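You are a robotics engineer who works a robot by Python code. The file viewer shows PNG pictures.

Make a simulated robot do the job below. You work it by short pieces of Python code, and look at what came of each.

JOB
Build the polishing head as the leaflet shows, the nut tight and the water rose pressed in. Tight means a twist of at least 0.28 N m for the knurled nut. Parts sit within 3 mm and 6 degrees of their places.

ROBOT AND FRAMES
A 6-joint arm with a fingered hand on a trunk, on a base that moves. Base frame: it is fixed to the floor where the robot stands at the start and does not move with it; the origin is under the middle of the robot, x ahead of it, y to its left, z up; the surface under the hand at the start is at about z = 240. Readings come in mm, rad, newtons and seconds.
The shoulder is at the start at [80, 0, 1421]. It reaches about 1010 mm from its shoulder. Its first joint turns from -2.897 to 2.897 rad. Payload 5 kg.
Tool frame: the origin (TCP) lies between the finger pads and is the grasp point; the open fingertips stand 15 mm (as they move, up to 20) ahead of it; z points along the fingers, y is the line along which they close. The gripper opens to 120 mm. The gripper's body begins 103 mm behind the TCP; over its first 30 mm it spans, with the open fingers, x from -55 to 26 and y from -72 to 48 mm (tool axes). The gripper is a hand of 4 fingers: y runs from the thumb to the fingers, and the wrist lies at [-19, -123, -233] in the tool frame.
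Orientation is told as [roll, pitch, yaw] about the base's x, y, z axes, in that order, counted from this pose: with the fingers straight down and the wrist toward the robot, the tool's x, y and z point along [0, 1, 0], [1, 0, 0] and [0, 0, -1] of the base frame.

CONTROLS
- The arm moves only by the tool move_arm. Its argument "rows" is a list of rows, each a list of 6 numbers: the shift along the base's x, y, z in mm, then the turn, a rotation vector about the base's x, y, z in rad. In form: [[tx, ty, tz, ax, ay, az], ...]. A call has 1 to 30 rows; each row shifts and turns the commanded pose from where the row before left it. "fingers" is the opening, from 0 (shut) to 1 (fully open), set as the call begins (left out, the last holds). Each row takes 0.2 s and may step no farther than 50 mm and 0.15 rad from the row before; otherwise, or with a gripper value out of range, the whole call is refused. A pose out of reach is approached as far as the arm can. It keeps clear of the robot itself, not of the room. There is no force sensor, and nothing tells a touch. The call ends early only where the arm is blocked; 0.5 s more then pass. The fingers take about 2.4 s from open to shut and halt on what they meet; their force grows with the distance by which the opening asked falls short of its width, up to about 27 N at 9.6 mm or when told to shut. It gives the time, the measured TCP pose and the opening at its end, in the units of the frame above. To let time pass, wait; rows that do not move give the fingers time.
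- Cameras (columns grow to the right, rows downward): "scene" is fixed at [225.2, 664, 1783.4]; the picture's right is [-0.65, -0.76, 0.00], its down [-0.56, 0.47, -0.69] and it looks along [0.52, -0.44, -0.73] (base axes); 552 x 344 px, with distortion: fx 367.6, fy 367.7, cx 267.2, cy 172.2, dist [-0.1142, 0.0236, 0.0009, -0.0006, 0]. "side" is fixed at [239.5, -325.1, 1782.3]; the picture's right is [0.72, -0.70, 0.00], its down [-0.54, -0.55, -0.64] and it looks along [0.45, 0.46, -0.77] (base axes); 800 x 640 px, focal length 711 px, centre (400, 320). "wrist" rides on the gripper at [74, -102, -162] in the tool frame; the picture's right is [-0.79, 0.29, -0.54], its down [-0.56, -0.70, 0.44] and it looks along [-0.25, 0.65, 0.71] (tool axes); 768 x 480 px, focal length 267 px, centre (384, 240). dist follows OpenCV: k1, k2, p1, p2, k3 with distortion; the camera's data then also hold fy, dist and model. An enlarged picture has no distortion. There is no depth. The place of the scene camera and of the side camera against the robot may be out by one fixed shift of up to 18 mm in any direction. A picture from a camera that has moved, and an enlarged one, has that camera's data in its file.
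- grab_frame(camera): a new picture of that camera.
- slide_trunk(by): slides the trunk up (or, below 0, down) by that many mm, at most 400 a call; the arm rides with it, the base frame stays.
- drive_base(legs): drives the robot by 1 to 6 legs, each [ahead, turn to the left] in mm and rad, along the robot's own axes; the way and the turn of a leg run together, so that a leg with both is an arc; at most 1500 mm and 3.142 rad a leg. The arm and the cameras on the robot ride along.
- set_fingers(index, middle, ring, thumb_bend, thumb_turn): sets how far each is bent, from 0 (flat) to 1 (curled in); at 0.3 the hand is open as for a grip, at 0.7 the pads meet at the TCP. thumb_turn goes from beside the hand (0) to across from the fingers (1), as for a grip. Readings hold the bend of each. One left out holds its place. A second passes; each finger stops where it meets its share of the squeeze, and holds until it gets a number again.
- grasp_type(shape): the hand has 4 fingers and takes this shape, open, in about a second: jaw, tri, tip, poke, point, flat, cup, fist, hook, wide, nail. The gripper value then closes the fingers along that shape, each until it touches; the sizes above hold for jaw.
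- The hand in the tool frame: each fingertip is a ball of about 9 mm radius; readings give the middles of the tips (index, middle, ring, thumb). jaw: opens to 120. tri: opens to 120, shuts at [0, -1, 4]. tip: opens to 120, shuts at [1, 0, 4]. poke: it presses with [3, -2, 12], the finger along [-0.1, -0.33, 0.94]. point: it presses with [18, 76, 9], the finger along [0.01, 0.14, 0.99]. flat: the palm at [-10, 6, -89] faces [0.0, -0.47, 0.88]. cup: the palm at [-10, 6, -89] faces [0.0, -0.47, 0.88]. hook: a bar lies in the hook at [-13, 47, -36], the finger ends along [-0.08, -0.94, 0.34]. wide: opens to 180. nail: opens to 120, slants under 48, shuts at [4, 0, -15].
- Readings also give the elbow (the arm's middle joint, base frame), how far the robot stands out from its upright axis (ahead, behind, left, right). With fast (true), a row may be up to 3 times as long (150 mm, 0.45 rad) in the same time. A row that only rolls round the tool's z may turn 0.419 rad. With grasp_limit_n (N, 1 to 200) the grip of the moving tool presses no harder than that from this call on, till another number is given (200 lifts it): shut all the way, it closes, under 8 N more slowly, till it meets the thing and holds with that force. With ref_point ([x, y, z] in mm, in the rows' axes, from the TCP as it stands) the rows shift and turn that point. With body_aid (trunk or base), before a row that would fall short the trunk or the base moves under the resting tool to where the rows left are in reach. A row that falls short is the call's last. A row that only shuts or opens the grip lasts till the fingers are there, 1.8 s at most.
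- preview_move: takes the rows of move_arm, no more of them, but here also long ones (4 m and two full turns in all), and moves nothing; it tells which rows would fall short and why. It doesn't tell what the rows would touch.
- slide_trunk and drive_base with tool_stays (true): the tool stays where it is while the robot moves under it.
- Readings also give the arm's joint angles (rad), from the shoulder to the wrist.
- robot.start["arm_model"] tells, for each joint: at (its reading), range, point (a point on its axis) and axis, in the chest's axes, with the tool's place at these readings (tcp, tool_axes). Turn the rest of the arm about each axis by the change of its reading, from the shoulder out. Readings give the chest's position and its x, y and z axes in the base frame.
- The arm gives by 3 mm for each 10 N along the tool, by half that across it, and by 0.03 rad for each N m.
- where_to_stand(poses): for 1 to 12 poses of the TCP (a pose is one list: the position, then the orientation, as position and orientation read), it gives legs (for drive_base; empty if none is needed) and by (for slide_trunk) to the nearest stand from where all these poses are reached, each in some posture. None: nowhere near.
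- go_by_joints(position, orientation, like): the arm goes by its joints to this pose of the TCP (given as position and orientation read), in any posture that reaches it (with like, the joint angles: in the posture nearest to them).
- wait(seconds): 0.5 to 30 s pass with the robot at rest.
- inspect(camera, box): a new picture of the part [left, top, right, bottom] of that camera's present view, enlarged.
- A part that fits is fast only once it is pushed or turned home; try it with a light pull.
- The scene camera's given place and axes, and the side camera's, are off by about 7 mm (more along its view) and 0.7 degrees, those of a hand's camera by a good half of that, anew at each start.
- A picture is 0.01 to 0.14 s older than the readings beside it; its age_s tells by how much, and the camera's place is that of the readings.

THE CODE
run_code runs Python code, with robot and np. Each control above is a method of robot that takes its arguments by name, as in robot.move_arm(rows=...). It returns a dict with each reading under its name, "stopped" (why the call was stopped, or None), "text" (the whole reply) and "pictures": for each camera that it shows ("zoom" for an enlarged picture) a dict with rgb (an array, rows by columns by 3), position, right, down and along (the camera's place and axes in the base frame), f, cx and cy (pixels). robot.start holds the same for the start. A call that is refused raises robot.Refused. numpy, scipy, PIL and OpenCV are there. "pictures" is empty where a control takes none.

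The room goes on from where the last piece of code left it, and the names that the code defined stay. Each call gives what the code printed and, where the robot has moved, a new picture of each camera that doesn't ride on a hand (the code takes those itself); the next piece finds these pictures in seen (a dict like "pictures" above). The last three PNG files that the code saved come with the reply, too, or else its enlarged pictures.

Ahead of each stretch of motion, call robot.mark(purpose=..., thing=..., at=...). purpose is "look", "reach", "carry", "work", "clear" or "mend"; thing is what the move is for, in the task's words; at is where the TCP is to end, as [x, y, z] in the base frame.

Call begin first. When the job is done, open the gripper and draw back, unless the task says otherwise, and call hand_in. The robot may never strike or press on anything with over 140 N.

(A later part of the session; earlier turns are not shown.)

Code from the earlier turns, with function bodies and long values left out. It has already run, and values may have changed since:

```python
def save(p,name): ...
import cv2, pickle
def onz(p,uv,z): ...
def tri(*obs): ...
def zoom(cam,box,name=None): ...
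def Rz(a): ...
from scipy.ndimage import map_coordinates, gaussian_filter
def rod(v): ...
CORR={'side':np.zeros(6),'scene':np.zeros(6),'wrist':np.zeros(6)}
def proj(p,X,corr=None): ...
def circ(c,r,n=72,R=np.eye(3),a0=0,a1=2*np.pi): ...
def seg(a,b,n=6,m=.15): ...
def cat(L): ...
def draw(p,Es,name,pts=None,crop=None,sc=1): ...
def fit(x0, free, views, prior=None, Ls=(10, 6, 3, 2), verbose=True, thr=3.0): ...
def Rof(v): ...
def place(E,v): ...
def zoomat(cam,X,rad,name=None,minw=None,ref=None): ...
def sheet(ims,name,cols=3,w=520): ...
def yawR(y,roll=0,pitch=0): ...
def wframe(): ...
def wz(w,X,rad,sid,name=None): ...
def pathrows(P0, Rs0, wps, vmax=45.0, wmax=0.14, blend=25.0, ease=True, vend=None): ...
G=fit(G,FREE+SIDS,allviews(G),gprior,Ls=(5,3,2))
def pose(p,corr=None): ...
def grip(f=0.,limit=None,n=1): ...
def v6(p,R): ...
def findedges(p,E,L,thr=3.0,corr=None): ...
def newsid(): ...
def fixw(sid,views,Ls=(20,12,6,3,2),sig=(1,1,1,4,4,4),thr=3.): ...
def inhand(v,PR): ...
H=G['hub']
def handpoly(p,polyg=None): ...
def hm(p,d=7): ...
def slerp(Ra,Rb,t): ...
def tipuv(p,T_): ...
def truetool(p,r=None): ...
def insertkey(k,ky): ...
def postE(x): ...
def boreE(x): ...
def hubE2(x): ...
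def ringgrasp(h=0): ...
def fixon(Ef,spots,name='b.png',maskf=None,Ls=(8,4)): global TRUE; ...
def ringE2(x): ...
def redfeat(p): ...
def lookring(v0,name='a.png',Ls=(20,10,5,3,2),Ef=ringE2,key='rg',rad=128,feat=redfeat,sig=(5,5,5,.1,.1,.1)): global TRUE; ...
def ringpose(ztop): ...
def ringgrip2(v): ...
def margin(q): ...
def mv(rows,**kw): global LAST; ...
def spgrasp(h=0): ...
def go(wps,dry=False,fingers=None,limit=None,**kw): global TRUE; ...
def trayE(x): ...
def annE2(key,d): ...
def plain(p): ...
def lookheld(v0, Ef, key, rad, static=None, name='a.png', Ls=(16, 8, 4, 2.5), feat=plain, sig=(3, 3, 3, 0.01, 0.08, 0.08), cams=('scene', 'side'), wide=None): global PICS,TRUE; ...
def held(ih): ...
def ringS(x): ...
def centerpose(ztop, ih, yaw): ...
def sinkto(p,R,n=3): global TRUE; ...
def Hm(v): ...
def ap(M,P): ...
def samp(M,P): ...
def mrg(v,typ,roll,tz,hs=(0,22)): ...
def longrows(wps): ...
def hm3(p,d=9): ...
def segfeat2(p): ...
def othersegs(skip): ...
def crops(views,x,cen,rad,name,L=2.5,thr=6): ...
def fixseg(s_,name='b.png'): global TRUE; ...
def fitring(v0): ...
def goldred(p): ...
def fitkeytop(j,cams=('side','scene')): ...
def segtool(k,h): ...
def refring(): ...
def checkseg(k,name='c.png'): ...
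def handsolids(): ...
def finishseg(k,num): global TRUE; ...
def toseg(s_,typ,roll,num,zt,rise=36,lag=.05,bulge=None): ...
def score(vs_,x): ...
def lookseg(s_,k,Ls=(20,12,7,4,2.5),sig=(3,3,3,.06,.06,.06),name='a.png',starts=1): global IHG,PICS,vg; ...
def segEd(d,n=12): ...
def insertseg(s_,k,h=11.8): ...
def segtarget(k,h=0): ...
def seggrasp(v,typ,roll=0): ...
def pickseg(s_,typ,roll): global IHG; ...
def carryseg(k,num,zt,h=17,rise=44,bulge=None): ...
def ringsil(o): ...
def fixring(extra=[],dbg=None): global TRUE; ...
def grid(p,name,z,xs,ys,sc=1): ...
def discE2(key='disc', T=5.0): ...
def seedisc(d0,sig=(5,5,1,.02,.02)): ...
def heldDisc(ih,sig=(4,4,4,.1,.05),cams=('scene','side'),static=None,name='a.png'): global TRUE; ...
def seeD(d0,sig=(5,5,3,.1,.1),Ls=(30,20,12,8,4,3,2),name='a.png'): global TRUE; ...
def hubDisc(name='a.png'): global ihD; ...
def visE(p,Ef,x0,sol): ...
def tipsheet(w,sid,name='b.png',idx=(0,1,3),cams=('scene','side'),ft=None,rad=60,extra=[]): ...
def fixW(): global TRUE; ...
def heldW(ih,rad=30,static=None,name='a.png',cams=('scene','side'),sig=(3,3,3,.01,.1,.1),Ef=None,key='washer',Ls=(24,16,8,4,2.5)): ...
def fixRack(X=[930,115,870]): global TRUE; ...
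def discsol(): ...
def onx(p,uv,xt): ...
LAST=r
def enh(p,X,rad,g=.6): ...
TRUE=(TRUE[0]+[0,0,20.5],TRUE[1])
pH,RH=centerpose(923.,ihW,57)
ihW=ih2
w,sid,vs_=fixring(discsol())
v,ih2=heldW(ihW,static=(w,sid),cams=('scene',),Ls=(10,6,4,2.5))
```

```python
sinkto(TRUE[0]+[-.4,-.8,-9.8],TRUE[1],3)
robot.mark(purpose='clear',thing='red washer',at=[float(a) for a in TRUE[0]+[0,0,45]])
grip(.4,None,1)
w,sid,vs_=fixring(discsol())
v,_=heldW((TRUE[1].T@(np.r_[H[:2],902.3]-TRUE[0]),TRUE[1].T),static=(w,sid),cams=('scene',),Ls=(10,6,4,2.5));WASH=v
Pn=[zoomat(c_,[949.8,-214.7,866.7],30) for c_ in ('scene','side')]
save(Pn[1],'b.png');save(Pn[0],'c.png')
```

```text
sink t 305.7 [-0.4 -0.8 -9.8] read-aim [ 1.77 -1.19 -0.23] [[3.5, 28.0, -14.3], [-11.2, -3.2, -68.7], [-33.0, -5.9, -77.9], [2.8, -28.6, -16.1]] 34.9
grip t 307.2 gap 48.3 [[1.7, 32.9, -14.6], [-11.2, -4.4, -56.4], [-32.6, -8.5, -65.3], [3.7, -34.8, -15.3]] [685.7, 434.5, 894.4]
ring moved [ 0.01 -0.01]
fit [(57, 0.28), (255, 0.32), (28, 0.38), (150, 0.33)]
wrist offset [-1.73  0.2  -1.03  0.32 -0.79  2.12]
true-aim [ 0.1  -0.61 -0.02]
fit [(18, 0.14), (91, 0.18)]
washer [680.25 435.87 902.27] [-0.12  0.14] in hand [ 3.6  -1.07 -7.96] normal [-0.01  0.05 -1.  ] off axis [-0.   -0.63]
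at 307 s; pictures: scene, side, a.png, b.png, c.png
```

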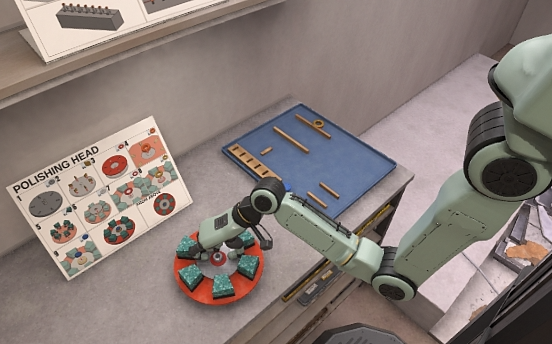

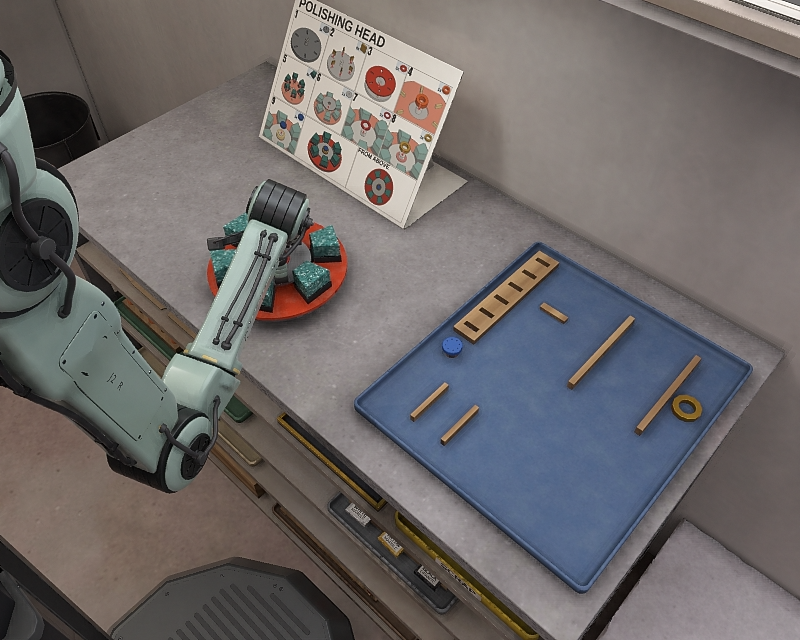

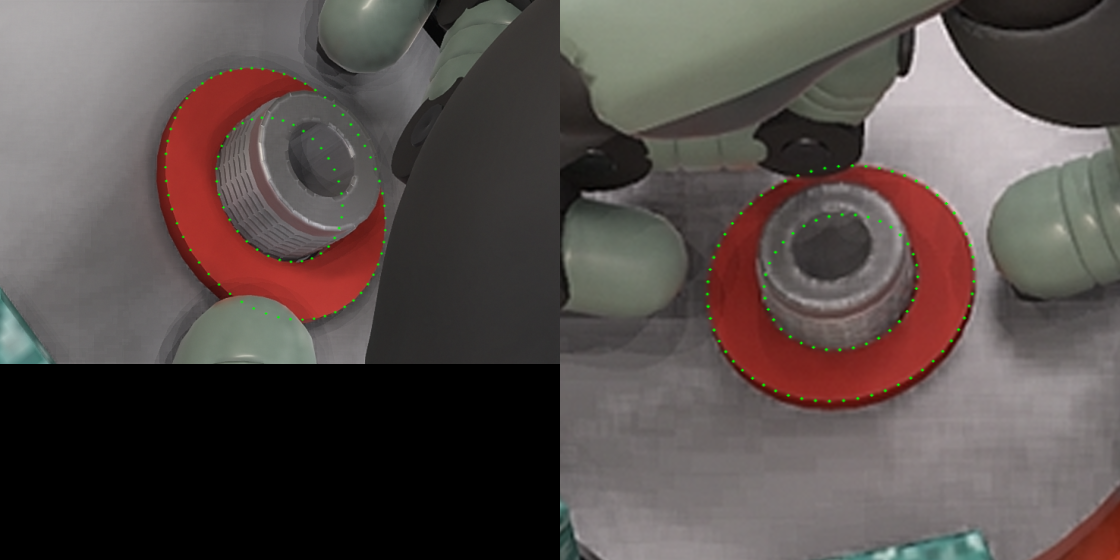

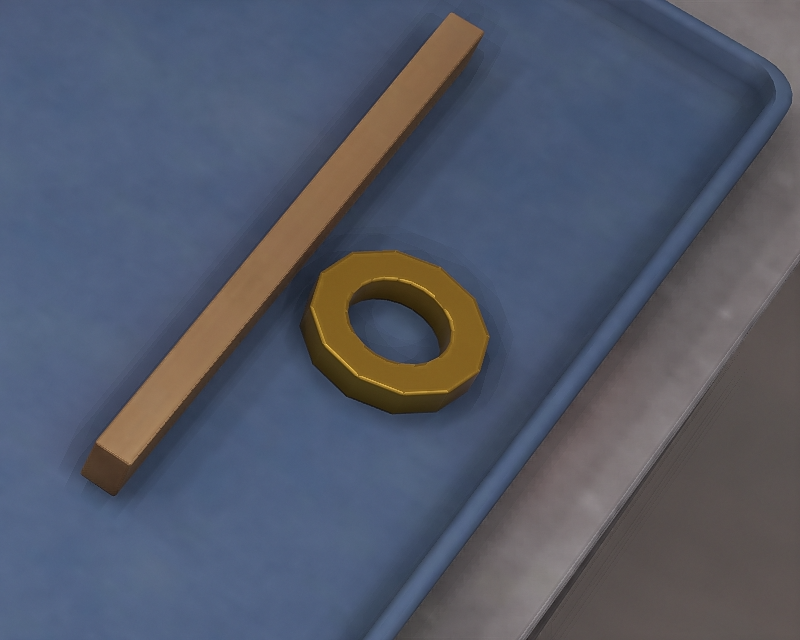

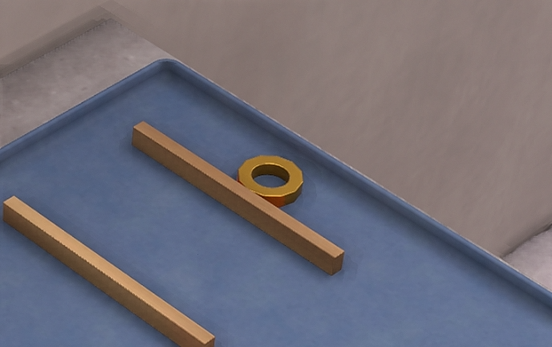

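```python
def nutE_(v,d,o=None,T=10.):
    R=Rof(v);a=np.arange(13)*np.pi/6;V=np.c_[np.cos(a),np.sin(a),0*a]*d[0]
    Es=[seg(V[i],V[i+1],4,.2) for i in range(12)]+[circ(np.zeros(3),d[1],30)]
    if o is not None:
        for i in o: Es.append(seg(V[i]-[0,0,T],V[i+1]-[0,0,T],4,.2))
    return place(cat(Es),v)
def nutV(p,v0,key='nut'):
    a=(np.arange(12)+.5)*np.pi/6;N=np.c_[np.cos(a),np.sin(a),0*a]@Rof(v0).T;e=pose(p)[1]-v0[:3];e/=np.linalg.norm(e);o=list(np.where(N@e>.2)[0])
    return lambda x:nutE_(x[key],x['nutd'],o,x['nutd'][2])
Xs=[onz(Pn[1],uv,866.7) for uv in [(310,308),(327,351),(357,377),(399,392),(447,391),(480,371),(489,336),(440,267)]]
c0=np.array([949.8,-214.7,866.7]);print([(round(np.degrees(np.arctan2(*(X-c0)[[1,0]]))%30,1),round(np.linalg.norm(X-c0),1)) for X in Xs])
yaw0=np.median([np.degrees(np.arctan2(*(X-c0)[[1,0]]))%30 for X in Xs])
v0=np.r_[c0,np.radians(yaw0),0,0];x0={'nut':v0,'nutd':np.array([23.,12.5,10.])}
vs=[(plain(p),nutV(p,v0)) for p in Pn]
x=fit(x0,['nut','nutd'],vs,Ls=(8,5,3,2),prior=lambda y:np.r_[(y['nut']-v0)/[3,3,1,.2,.003,.003],(y['nutd']-x0['nutd'])/2]);print(x['nut'],np.degrees(x['nut'][3]),x['nutd']);NUT=x['nut'].copy();ND=x['nutd'].copy()
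ims=[]
for p,f in vs:
    u=proj(p,c0)[0];s_=p['f']/np.linalg.norm(pose(p)[1]-c0)*32;ims.append(draw(p,[f(x)],None,crop=[int(u[0]-s_),int(u[1]-s_),int(u[0]+s_),int(u[1]+s_)],sc=int(350/s_)))
sheet(ims,'a.png',cols=2,w=700)
for a_,b_ in [((132,464),(344,252)),((484,33),(144,123)),((96,443),(336,257)),((452,13),(133,126))]: print(tri((Pn[1],a_),(Pn[0],b_)))
for uv in [(560,395),(640,290),(470,520)]: print('rim',onz(Pn[1],uv,866))
```

```text
[(np.float64(6.4), np.float64(22.3)), (np.float64(9.4), np.float64(22.7)), (np.float64(3.6), np.float64(22.6)), (np.float64(0.5), np.float64(21.9)), (np.float64(2.6), np.float64(21.7)), (np.float64(2.8), np.float64(22.0)), (np.float64(3.3), np.float64(21.6)), (np.float64(4.2), np.float64(21.4))]
fit [(93, 0.24), (98, 0.12)]
[ 949.75 -214.68  866.08    0.07   -0.     -0.  ] 3.827707830680395 [21.98 12.58  9.33]
(array([ 861.83, -191.8 ,  871.46]), [0.4, 0.4])
(array([1039.92, -182.65,  871.52]), [0.6, 0.6])
(array([ 859.9 , -182.49,  873.13]), [0.0, 0.0])
(array([1040.15, -173.26,  872.34]), [0.3, 0.3])
rim [ 959.51 -254.18  866.  ]
rim [1001.93 -252.18  866.  ]
rim [ 911.89 -257.35  866.  ]
at 307 s; pictures: a.png
```

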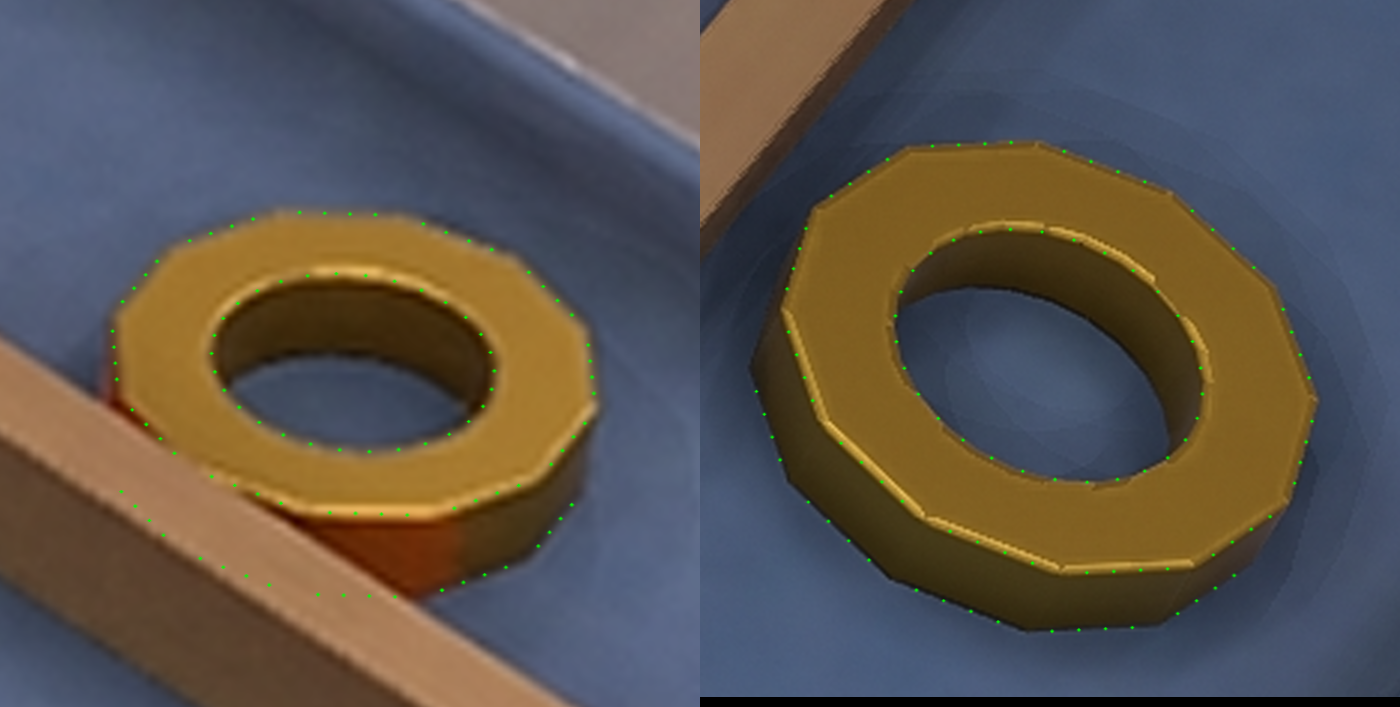

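```python
NUT[2]=866.7-.3;ND=np.array([22.,12.58,9.6])
Rn=yawR(-11.2);Rn=rod(Rn[:,0]*np.radians(-1.0))@Rn
pn=np.r_[NUT[:2],880.]-Rn@np.array([2.8,-.6,-14.])
wps=[(TRUE[0]+[0,0,52],TRUE[1]),(np.r_[730,330,955],slerp(TRUE[1],Rn,.2)),(pn+[-12,25,55],Rn),(pn,Rn)]
go(wps,dry=True,vmax=45,blend=20)
robot.mark(purpose='reach',thing='knurled nut',at=[float(a) for a in pn-[0,0,15]])
go(wps,fingers=.43,vmax=45,blend=20);print(LAST['fingertips'])
```

```text
rows 20 margin 0.24 elbow z 1025 [ 0.65  0.85  0.    0.57  0.34 -0.82 -0.56] every row is in reach
fingertips at the last pose, as now bent (base frame): [[983.0, -223.0, 882.0], [944.0, -229.0, 923.0], [936.0, -249.0, 933.0], [917.0, -209.0, 882.0]]
n 20 m 0.24 t 311.7 at [ 949.8 -217.7  869.6] read-aim [-0.23 -0.11  3.59] [ 1.45  7.31 -1.52] gap 50.6
[[2.2, 35.1, -11.4], [-11.2, -4.4, -56.4], [-32.9, -8.0, -65.2], [1.5, -36.2, -13.0]]
at 312 s; pictures: scene, side
```

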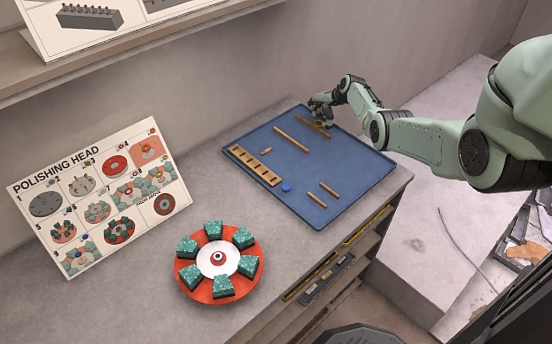

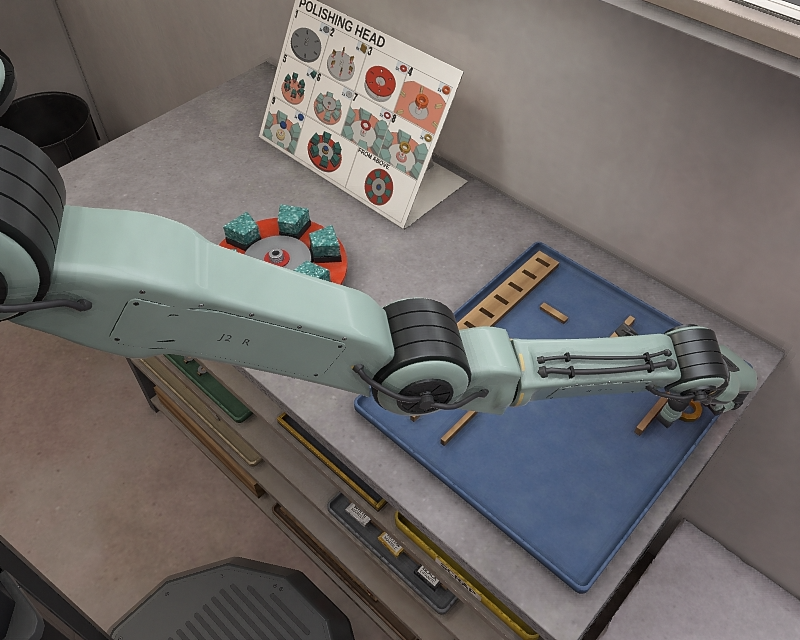

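```python
G['nut']=NUT.copy();G['nutd']=ND.copy()
def fixN(Ls=(24,14,8,4,3,2),name='b.png'):
    global TRUE
    w=wframe();sid=newsid();CORR[sid]=np.array([-1.,0,-.5,0,0,0]);p1=wz(w,NUT[:3],40,sid);p1['mask']=hm(p1,9)&handpoly(p1)
    f=nutV(p1,NUT);fixw(sid,[(p1,f)],Ls=Ls,sig=(2,2,2,3,3,3));tt=truetool(p1);print('true-aim',tt[0]-TRUE[0],cv2.Rodrigues(tt[1]@TRUE[1].T)[0].ravel()*1000);TRUE=tt
    tips=tipsheet(w,sid,idx=(0,3),rad=50,extra=[f(G)],name=name);Rr=Rz(np.radians(-11.2));print([Rr.T@(t-np.r_[NUT[:2],856.7]) for t in tips]);return w,sid
w,sid=fixN()
```

```text
fit [(31, 0.19)]
wrist offset [ 0.64 -0.73  0.17  2.31  1.   -0.21]
true-aim [-0.    0.17  2.8 ] [ 4.12  6.4  -0.94]
[array([35.79, -0.5 , 23.88]), array([-35.52,  -1.13,  24.74])]
at 312 s; pictures: b.png
```

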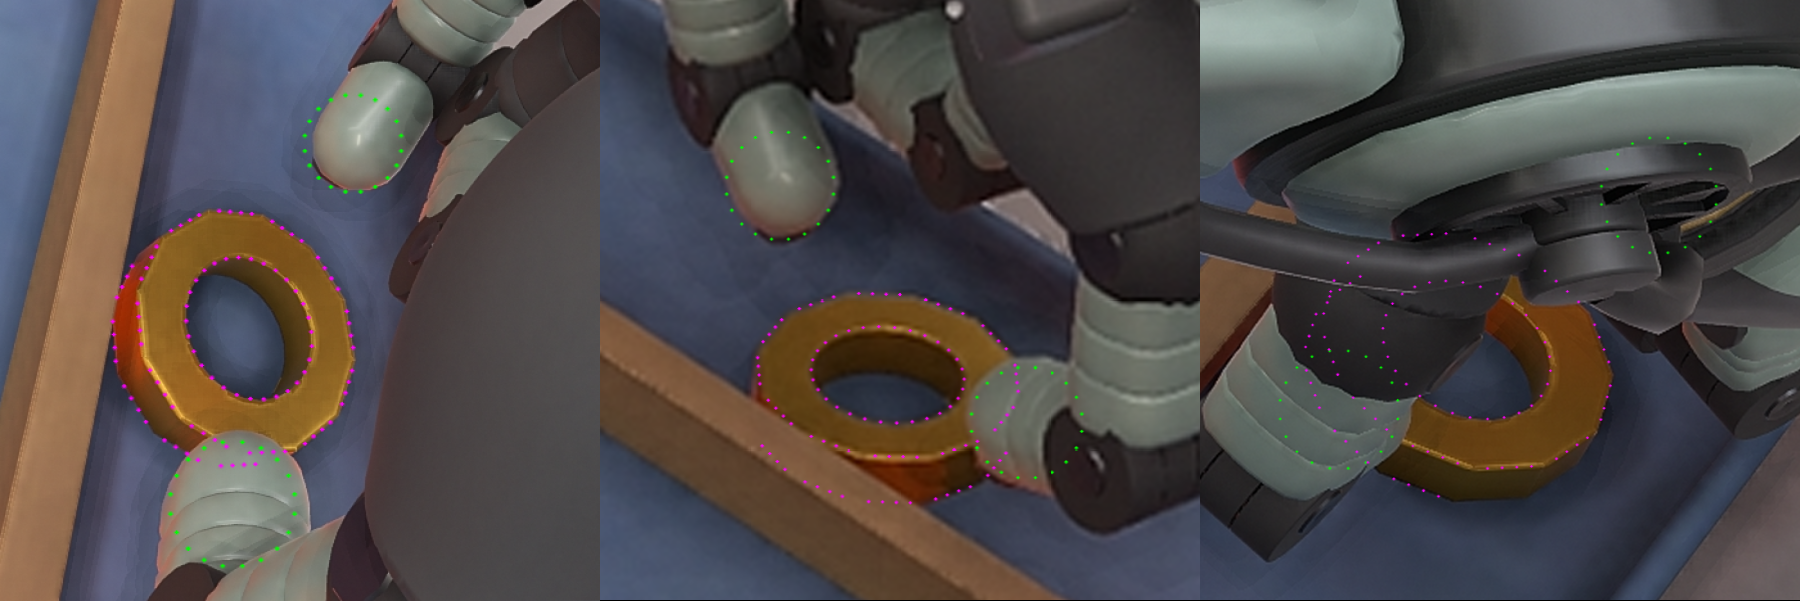

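```python
Rn=yawR(-11.2);Rn=rod(Rn[:,0]*np.radians(-1.0))@Rn
pn=np.r_[NUT[:2],856.7+8.0]-Rn@np.array([2.8,-.6,-15.2]);d=pn-TRUE[0];rv=cv2.Rodrigues(Rn@TRUE[1].T)[0].ravel();print(d)
rows=[np.r_[d[:2],d[2]*.2,rv]]+[np.r_[0,0,d[2]*k,0,0,0] for k in (.3,.25,.15,.1)]
mv([[float(a) for a in r_] for r_ in rows],fingers=.4);TRUE=(pn,Rn);print(LAST['position'],LAST['fingertips'],LAST['finger_gap'],LAST['time'])
w,sid=fixN((8,4,3,2))
```

```text
[  0.02  -0.18 -19.3 ]
[951.7, -219.9, 849.7] [[3.0, 35.1, -16.1], [-11.2, -4.4, -56.4], [-32.9, -8.0, -65.2], [2.8, -35.0, -16.9]] 48.2 313.1
fit [(23, 0.26)]
wrist offset [-1.27  0.38  0.46  2.37  2.44 -0.3 ]
true-aim [ 0.5  -1.54  0.84] [-2.99  1.92 -0.77]
[array([36.49, -1.18, 10.3 ]), array([-33.62,  -1.33,   9.97])]
at 313 s; pictures: scene, side, b.png
```

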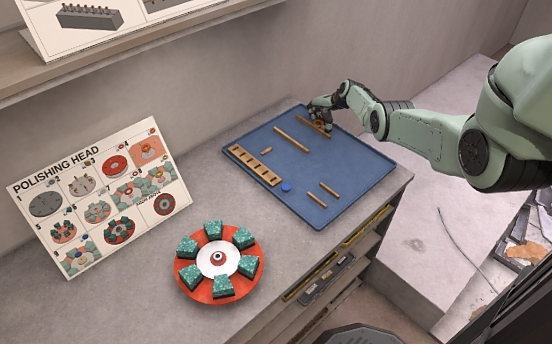

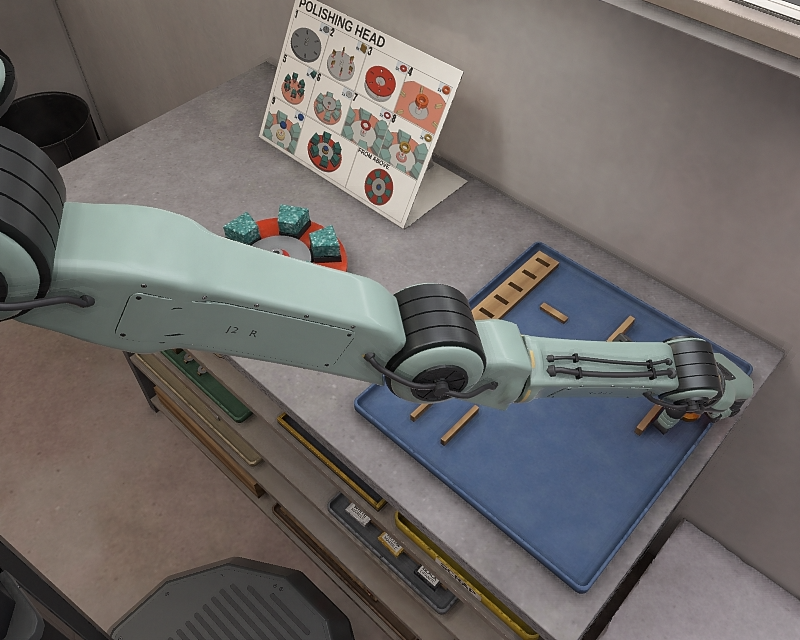

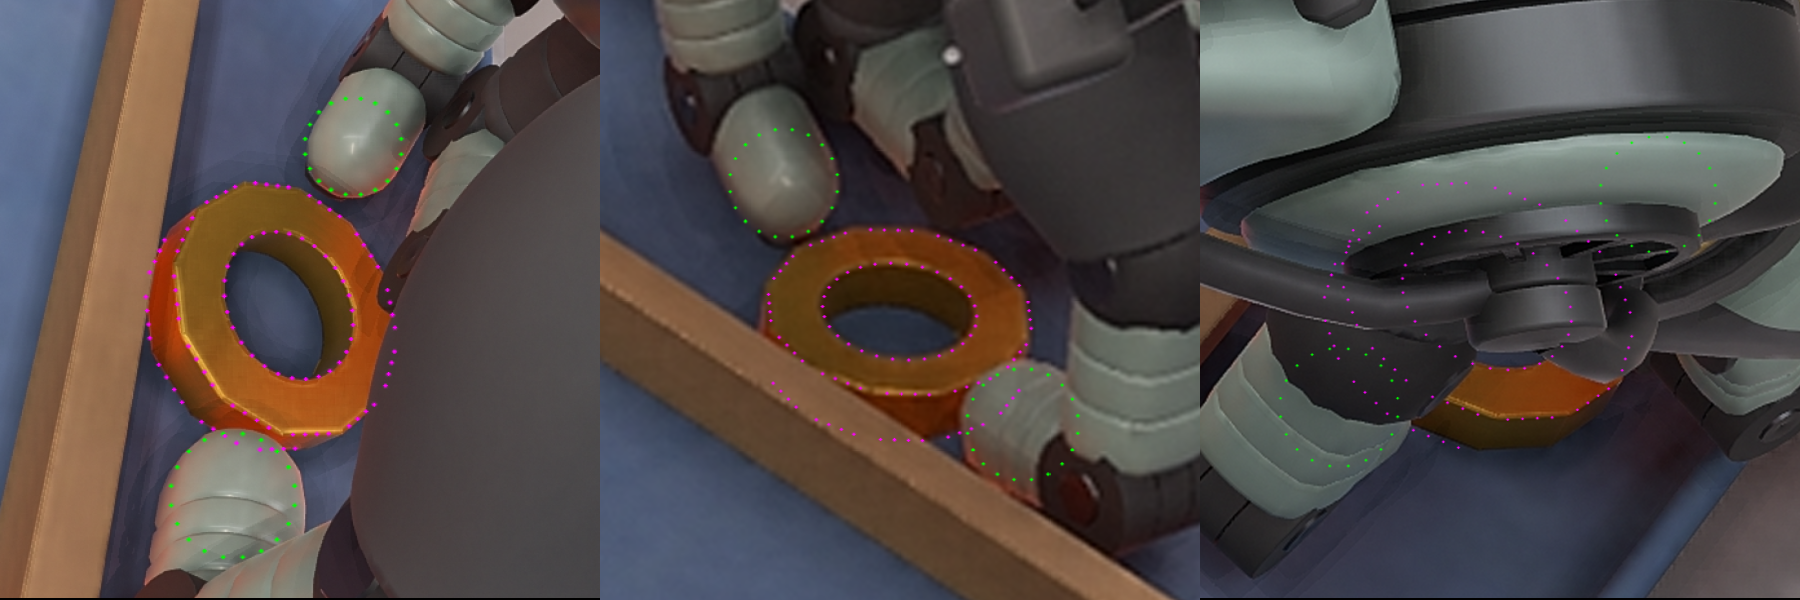

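```python
mv([[-.7,1.1,-1.9,0,0,0]]);TRUE=(TRUE[0]+[-.7,1.1,-1.5],TRUE[1]);print(LAST['position'],LAST['fingertips'])
grip(0,18,2)
def nutfeat(p):
    return p
def heldN(ih,static,name='a.png',cams=('scene','side'),sig=(3,3,3,.15,.1,.1),Ls=(16,8,4,2.5),rad=32,sol=None):
    c=TRUE[0]+TRUE[1]@ih[0];v0=v6(c,TRUE[1]@ih[1]);w,sid=static
    pw=wz(w,c,rad,sid);pw['mask']=hm(pw,9)&handpoly(pw);ps=[pw]
    for c_ in cams:
        p=zoomat(c_,c,rad);p['mask']=hm(p,5);ps.append(p)
    x0={'nut':v0,'nutd':ND};sol=(handsolids()+othersegs(None)) if sol is None else sol
    vs=[(pw,nutV(pw,v0))]+[(p,visE(p,nutV(p,v0),x0,sol)) for p in ps[1:]];vs=[(p,f) for p,f in vs if len(f(x0)[0])>5]
    x=fit(x0,['nut'],vs,Ls=Ls,prior=lambda y:(y['nut']-v0)/sig);v=x['nut'];tt=truetool(pw)
    ih2=inhand(v,tt);print('nut',v[:3],np.degrees(v[3:]),'in hand',ih2[0],'normal',ih2[1][:,2],'off axis',v[:2]-H[:2])
    ims=[]
    for p,f in vs:
        E=f(x);u=proj(p,v[:3])[0];s_=p['f']/np.linalg.norm(pose(p)[1]-v[:3])*rad*1.5;H_,W_=p['rgb'].shape[:2]
        ims.append(draw(p,[E],None,crop=[int(max(0,u[0]-s_)),int(max(0,u[1]-s_)),int(min(W_,u[0]+s_)),int(min(H_,u[1]+s_))],sc=max(1,int(round(300/s_)))))
    sheet(ims,name,cols=len(ims),w=620);return v,ih2
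w,sid=fixN((8,4,3,2));ihN=inhand(NUT,TRUE);print(ihN[0])
```

```text
[951.1, -219.9, 849.6] [[1.8, 35.5, -15.0], [-11.2, -4.4, -56.4], [-32.9, -8.0, -65.2], [2.6, -35.0, -16.5]]
grip t 314.7 gap 39.3 [[2.8, 27.6, -14.9], [-10.7, -4.1, -57.4], [-33.4, -8.2, -67.1], [2.8, -30.6, -16.7]] [951.8, -217.6, 849.5]
fit [(19, 0.26)]
wrist offset [-0.48  0.75  1.51  1.86  1.18 -0.11]
true-aim [0.52 0.65 1.72] [-0.76 -4.56 -2.21]
[array([28.42,  0.24,  9.33]), array([-29.8 ,   0.42,   9.92])]
[  2.47  -0.81 -15.86]
at 315 s; pictures: scene, side, b.png
```

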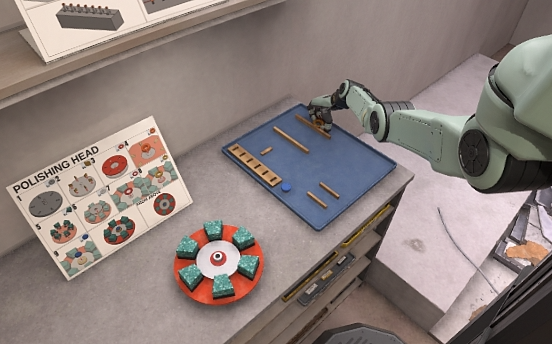

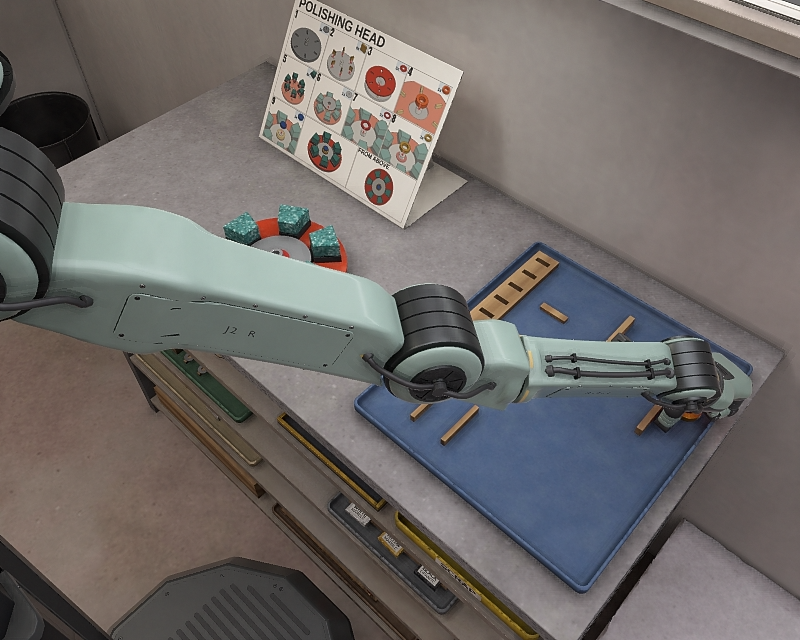

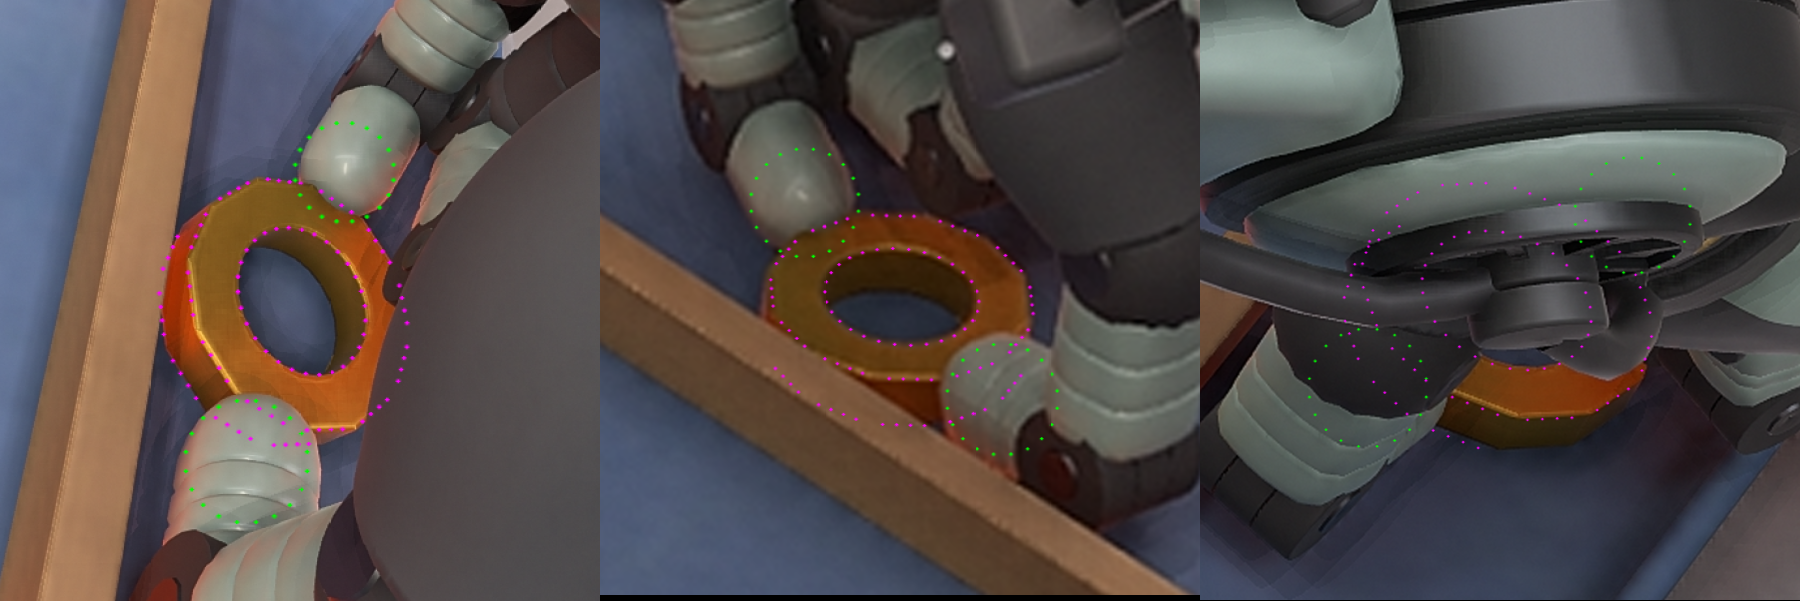

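```python
w=wframe();sid=newsid();CORR[sid]=np.zeros(6);T_=TRUE;TRUE=truetool(wz(w,NUT[:3],40,sid));v,ihN=heldN(ihN,(w,sid),cams=());TRUE=T_;t0=LAST['time']
robot.mark(purpose='carry',thing='knurled nut',at=[683.,436.,900.])
mv([[0,0,4.,0,0,0],[0,0,8.,0,0,0],[0,0,8.,0,0,0]]);TRUE=(TRUE[0]+[0,0,18.5],TRUE[1]);print(LAST['position'],LAST['fingertips'],LAST['finger_gap'],LAST['time'])
def inhandN(ih,name='a.png',**kw):
    global TRUE
    w=wframe();sid=newsid();CORR[sid]=np.zeros(6);T_=TRUE;TRUE=truetool(wz(w,TRUE[0],40,sid));v,ih=heldN(ih,(w,sid),cams=(),name=name,**kw);TRUE=T_;return ih
ihN=inhandN(ihN,'b.png');zoomat('scene',TRUE[0]+[0,0,10],40,'c.png');
```

```text
fit [(18, 0.42)]
nut [ 949.05 -214.76  867.23] [1.44 1.99 5.59] in hand [  3.11  -2.27 -17.98] normal [-0.02  0.12 -0.99] off axis [ 268.8  -651.26]
[950.2, -216.5, 865.3] [[2.7, 27.9, -14.8], [-11.2, -3.5, -69.6], [-34.2, -5.8, -78.3], [3.0, -29.2, -15.6]] 36.5 315.9
fit [(20, 0.26)]
nut [ 947.22 -211.57  884.66] [2.14 0.64 5.34] in hand [  3.74  -2.97 -19.08] normal [ 0.    0.11 -0.99] off axis [ 266.97 -648.07]
at 316 s; pictures: scene, side, a.png, b.png, c.png
```

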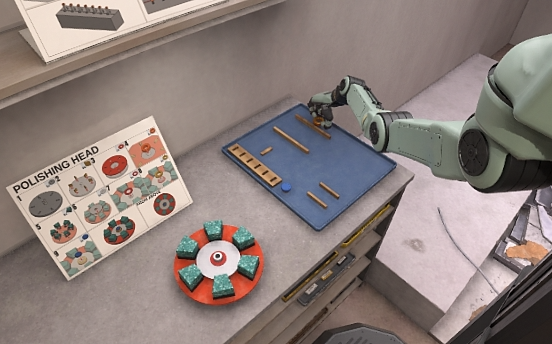

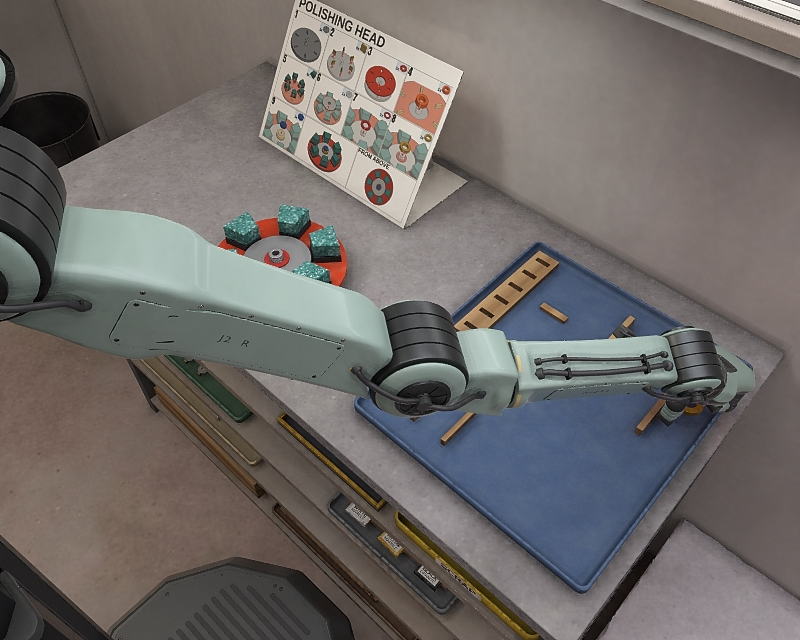

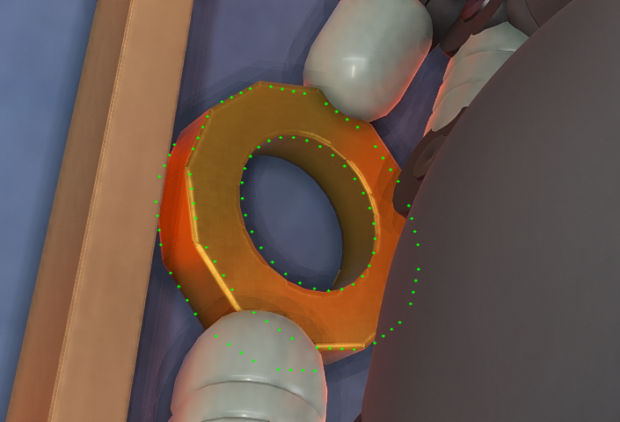

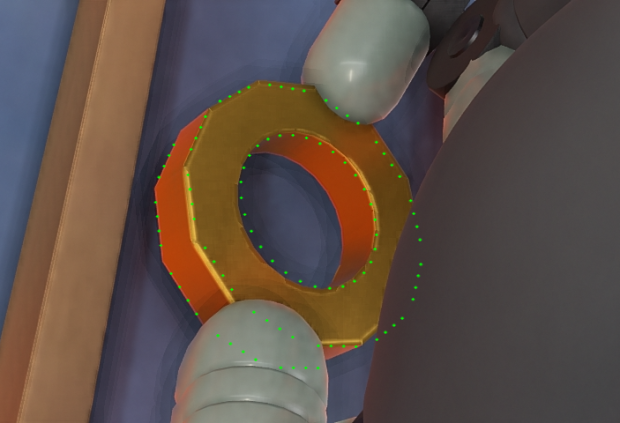

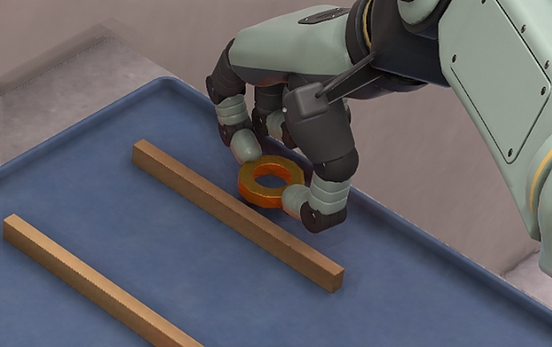

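```python
BOX=[330,250,430,312]
A=zoom('wrist',[300,240,460,340]);LAST=robot.wait(seconds=1.2);print(LAST['fingertips'],LAST['finger_gap'],LAST['time']);B=zoom('wrist',[300,240,460,340])
a=A['rgb'].astype(float).mean(2);b=B['rgb'].astype(float).mean(2)
sheet([A['rgb'],B['rgb'],np.dstack([a,b,b]).astype(np.uint8)],'a.png',cols=2,w=768)
```

```text
[[2.7, 27.9, -14.8], [-11.2, -3.5, -69.6], [-32.6, -5.1, -78.1], [3.0, -29.2, -15.6]] 36.5 317.1
at 317 s; pictures: scene, side, a.png
```

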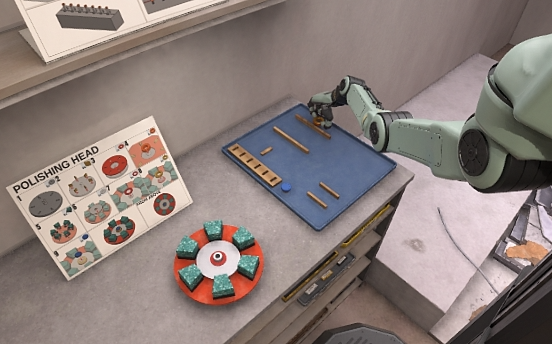

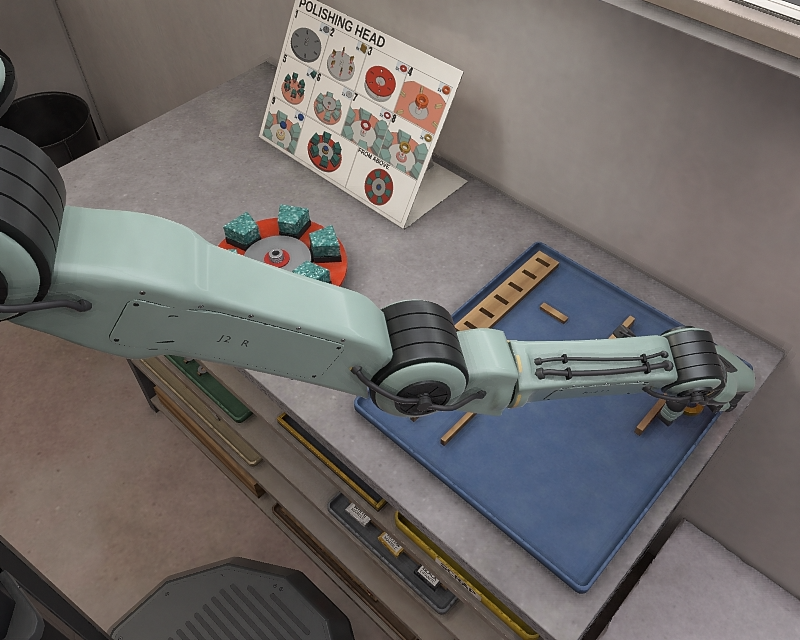

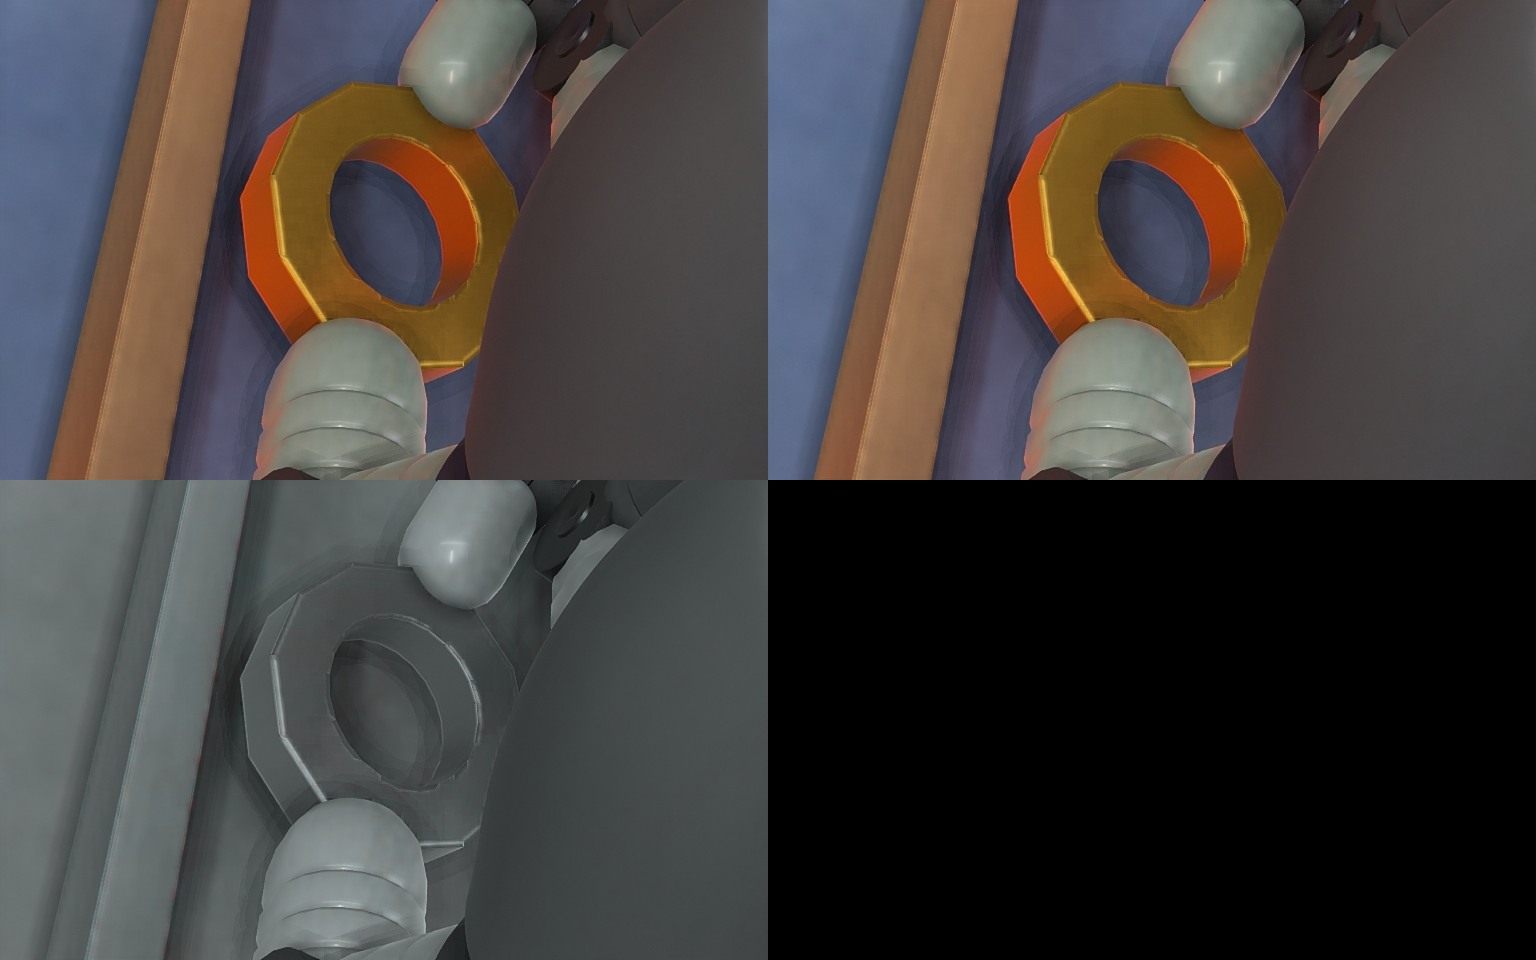

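```python
def nutfeat(p,dark=True):
    a=gaussian_filter(p['rgb'].astype(np.float32),(.6,.6,0));q={k:v for k,v in p.items() if k not in('_g','_s','mask')}
    r_,g_,b_=a[...,0],a[...,1],a[...,2]
    q['rgb0']=p['rgb'];q['rgb']=np.clip(np.dstack([60+220*(r_-b_)/(r_+b_+10),260*g_/(r_+10),g_*.6]),0,255).astype(np.uint8)
    m=hm(p,7)
    if dark and p.get('cam')=='wrist':
        dk_=((np.abs(r_-g_)<9)&(np.abs(r_-b_)<10)&(r_<95)).astype(np.uint8);dk_=cv2.morphologyEx(dk_,cv2.MORPH_OPEN,np.ones((21,21),np.uint8));m&=cv2.dilate(dk_,np.ones((13,13),np.uint8))==0
    q['mask']=m;return q
def heldN(ih,static,name='a.png',cams=('scene','side'),sig=(3,3,3,.15,.1,.1),Ls=(16,8,4,2.5),rad=32,sol=None,v0=None):
    if v0 is None: c=TRUE[0]+TRUE[1]@ih[0];v0=v6(c,TRUE[1]@ih[1])
    c=v0[:3];w,sid=static
    pw=nutfeat(wz(w,c,rad,sid));ps=[pw]+[nutfeat(zoomat(c_,c,rad)) for c_ in cams]
    x0={'nut':v0,'nutd':ND};sol=(handsolids()+othersegs(None)) if sol is None else sol
    vs=[(pw,nutV(pw,v0))]+[(p,visE(p,nutV(p,v0),x0,sol)) for p in ps[1:]];vs=[(p,f) for p,f in vs if len(f(x0)[0])>5]
    x=fit(x0,['nut'],vs,Ls=Ls,prior=lambda y:(y['nut']-v0)/sig,thr=5);v=x['nut'];tt=truetool(pw)
    ih2=inhand(v,tt);print('nut',v[:3],np.degrees(v[3:]),'in hand',ih2[0],'normal',ih2[1][:,2],'off axis',v[:2]-H[:2])
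    ims=[]
    for p,f in vs:
        E=f(x);m=findedges(p,E,2.5,5)[2];u=proj(p,v[:3])[0];s_=p['f']/np.linalg.norm(pose(p)[1]-v[:3])*rad*1.5;H_,W_=p['rgb'].shape[:2]
        ims.append(draw({**p,'rgb':p['rgb0']},[(E[0][m],),(E[0][~m],)],None,crop=[int(max(0,u[0]-s_)),int(max(0,u[1]-s_)),int(min(W_,u[0]+s_)),int(min(H_,u[1]+s_))],sc=max(1,int(round(300/s_)))))
    if name: sheet(ims,name,cols=len(ims),w=620)
    return v,ih2
w=wframe();sid=newsid();CORR[sid]=np.array([-.5,0,0,0,0,0]);TRUE=truetool(wz(w,TRUE[0],40,sid))
v,ihN=heldN(ihN,(w,sid),cams=('scene',),sol=[])
```

```text
fit [(70, 0.32), (87, 0.36)]
nut [ 948.33 -212.59  882.08] [ 4.15 -0.89 -0.75] in hand [  3.05  -1.29 -16.33] normal [ 0.01  0.   -1.  ] off axis [ 268.08 -649.09]
at 317 s; pictures: a.png
```

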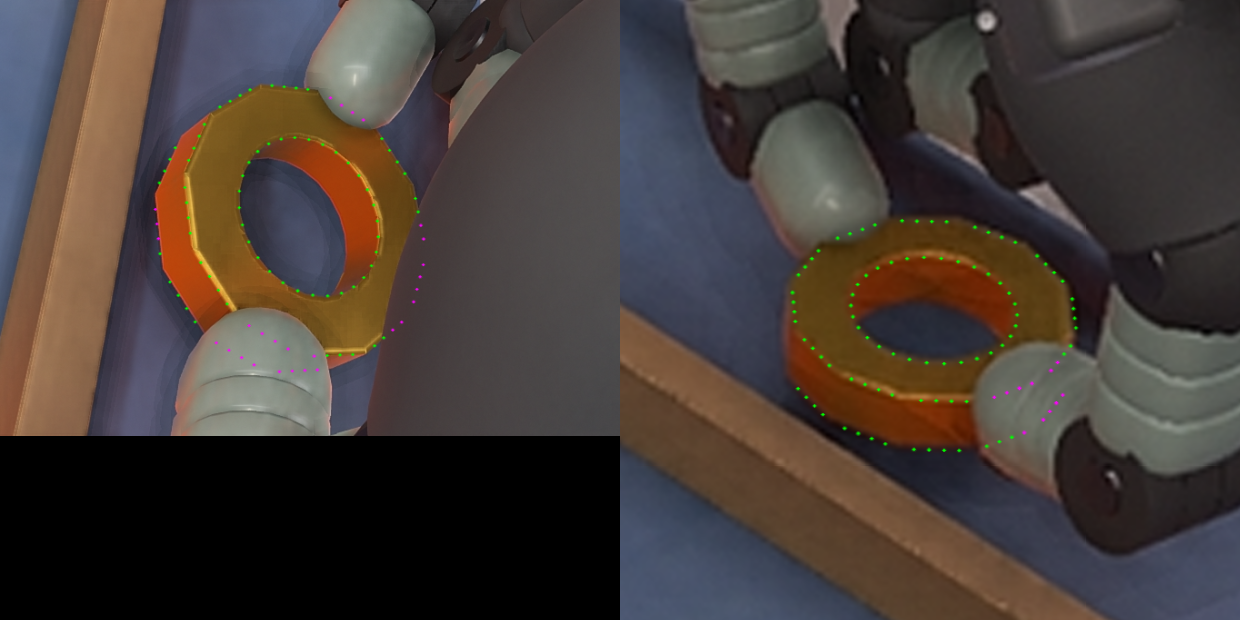

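```python
pH,RH=centerpose(931.,ihN,61)
wps=[(TRUE[0]+[-15,40,35],slerp(TRUE[1],RH,.05)),(np.r_[pH[:2]+[75,-170],942],slerp(TRUE[1],RH,.8)),(np.r_[pH[:2]+[6,-14],940],RH),(pH,RH)]
rows,poses=pathrows(*TRUE,wps,vmax=34,blend=25);print(np.round(np.array(rows)[:,:3],1).tolist())
print([(np.round(p[:2]-H[:2]).tolist(),round(p[2]+6)) for p,R in poses[-8:]])
```

```text
[[-3.3, 8.9, 7.8], [-7.6, 20.1, 16.9], [-10.9, 27.9, 11.6], [-12.3, 31.1, 3.2], [-12.4, 31.1, 2.9], [-12.4, 31.1, 2.9], [-12.4, 31.1, 2.9], [-12.4, 31.1, 2.9], [-12.4, 31.1, 2.9], [-12.4, 31.1, 2.9], [-12.4, 31.1, 2.9], [-12.4, 31.1, 2.9], [-12.4, 31.1, 2.9], [-12.4, 31.1, 2.9], [-12.4, 31.1, 2.9], [-12.4, 31.1, 2.9], [-12.9, 31.0, 1.6], [-13.5, 30.8, -0.2], [-13.6, 30.8, -0.4], [-13.6, 30.8, -0.4], [-13.6, 30.8, -0.4], [-10.7, 24.4, -6.3], [-3.9, 9.2, -14.2], [-1.2, 2.8, -5.2]]
[([73.0, -160.0], 948), ([60.0, -129.0], 947), ([46.0, -98.0], 947), ([33.0, -67.0], 947), ([19.0, -37.0], 946), ([8.0, -12.0], 940), ([4.0, -3.0], 926), ([3.0, -0.0], 921)]
at 317 s; pictures: none, as the robot has not moved
```

```python
go(wps,vmax=34,blend=25);print(LAST['fingertips'])
w,sid,vs_=fixring(discsol());v,ih2=heldN(ihN,(w,sid))
```

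```text
n 24 m 0.32 t 322.5 at [685.  436.4 913.5] read-aim [ 1.56  0.12 -1.14] [ 4.03 -0.59  1.38] gap 36.0
[[2.7, 27.9, -14.8], [-11.2, -3.5, -69.6], [-32.6, -5.1, -78.1], [4.5, -29.4, -15.7]]
ring moved [-0.01  0.  ]
fit [(66, 0.17), (297, 0.39), (45, 0.24), (179, 0.29)]
wrist offset [-0.94 -0.73 -1.25 -0.68 -0.75 -0.42]
true-aim [-0.21  0.91 -1.16]
fit [(63, 0.37), (81, 0.35)]
nut [680.   438.07 929.66] [74.84  0.13  0.54] in hand [  3.38  -0.65 -16.16] normal [-0.    0.01 -1.  ] off axis [-0.25  1.57]
at 322 s; pictures: scene, side, a.png
```

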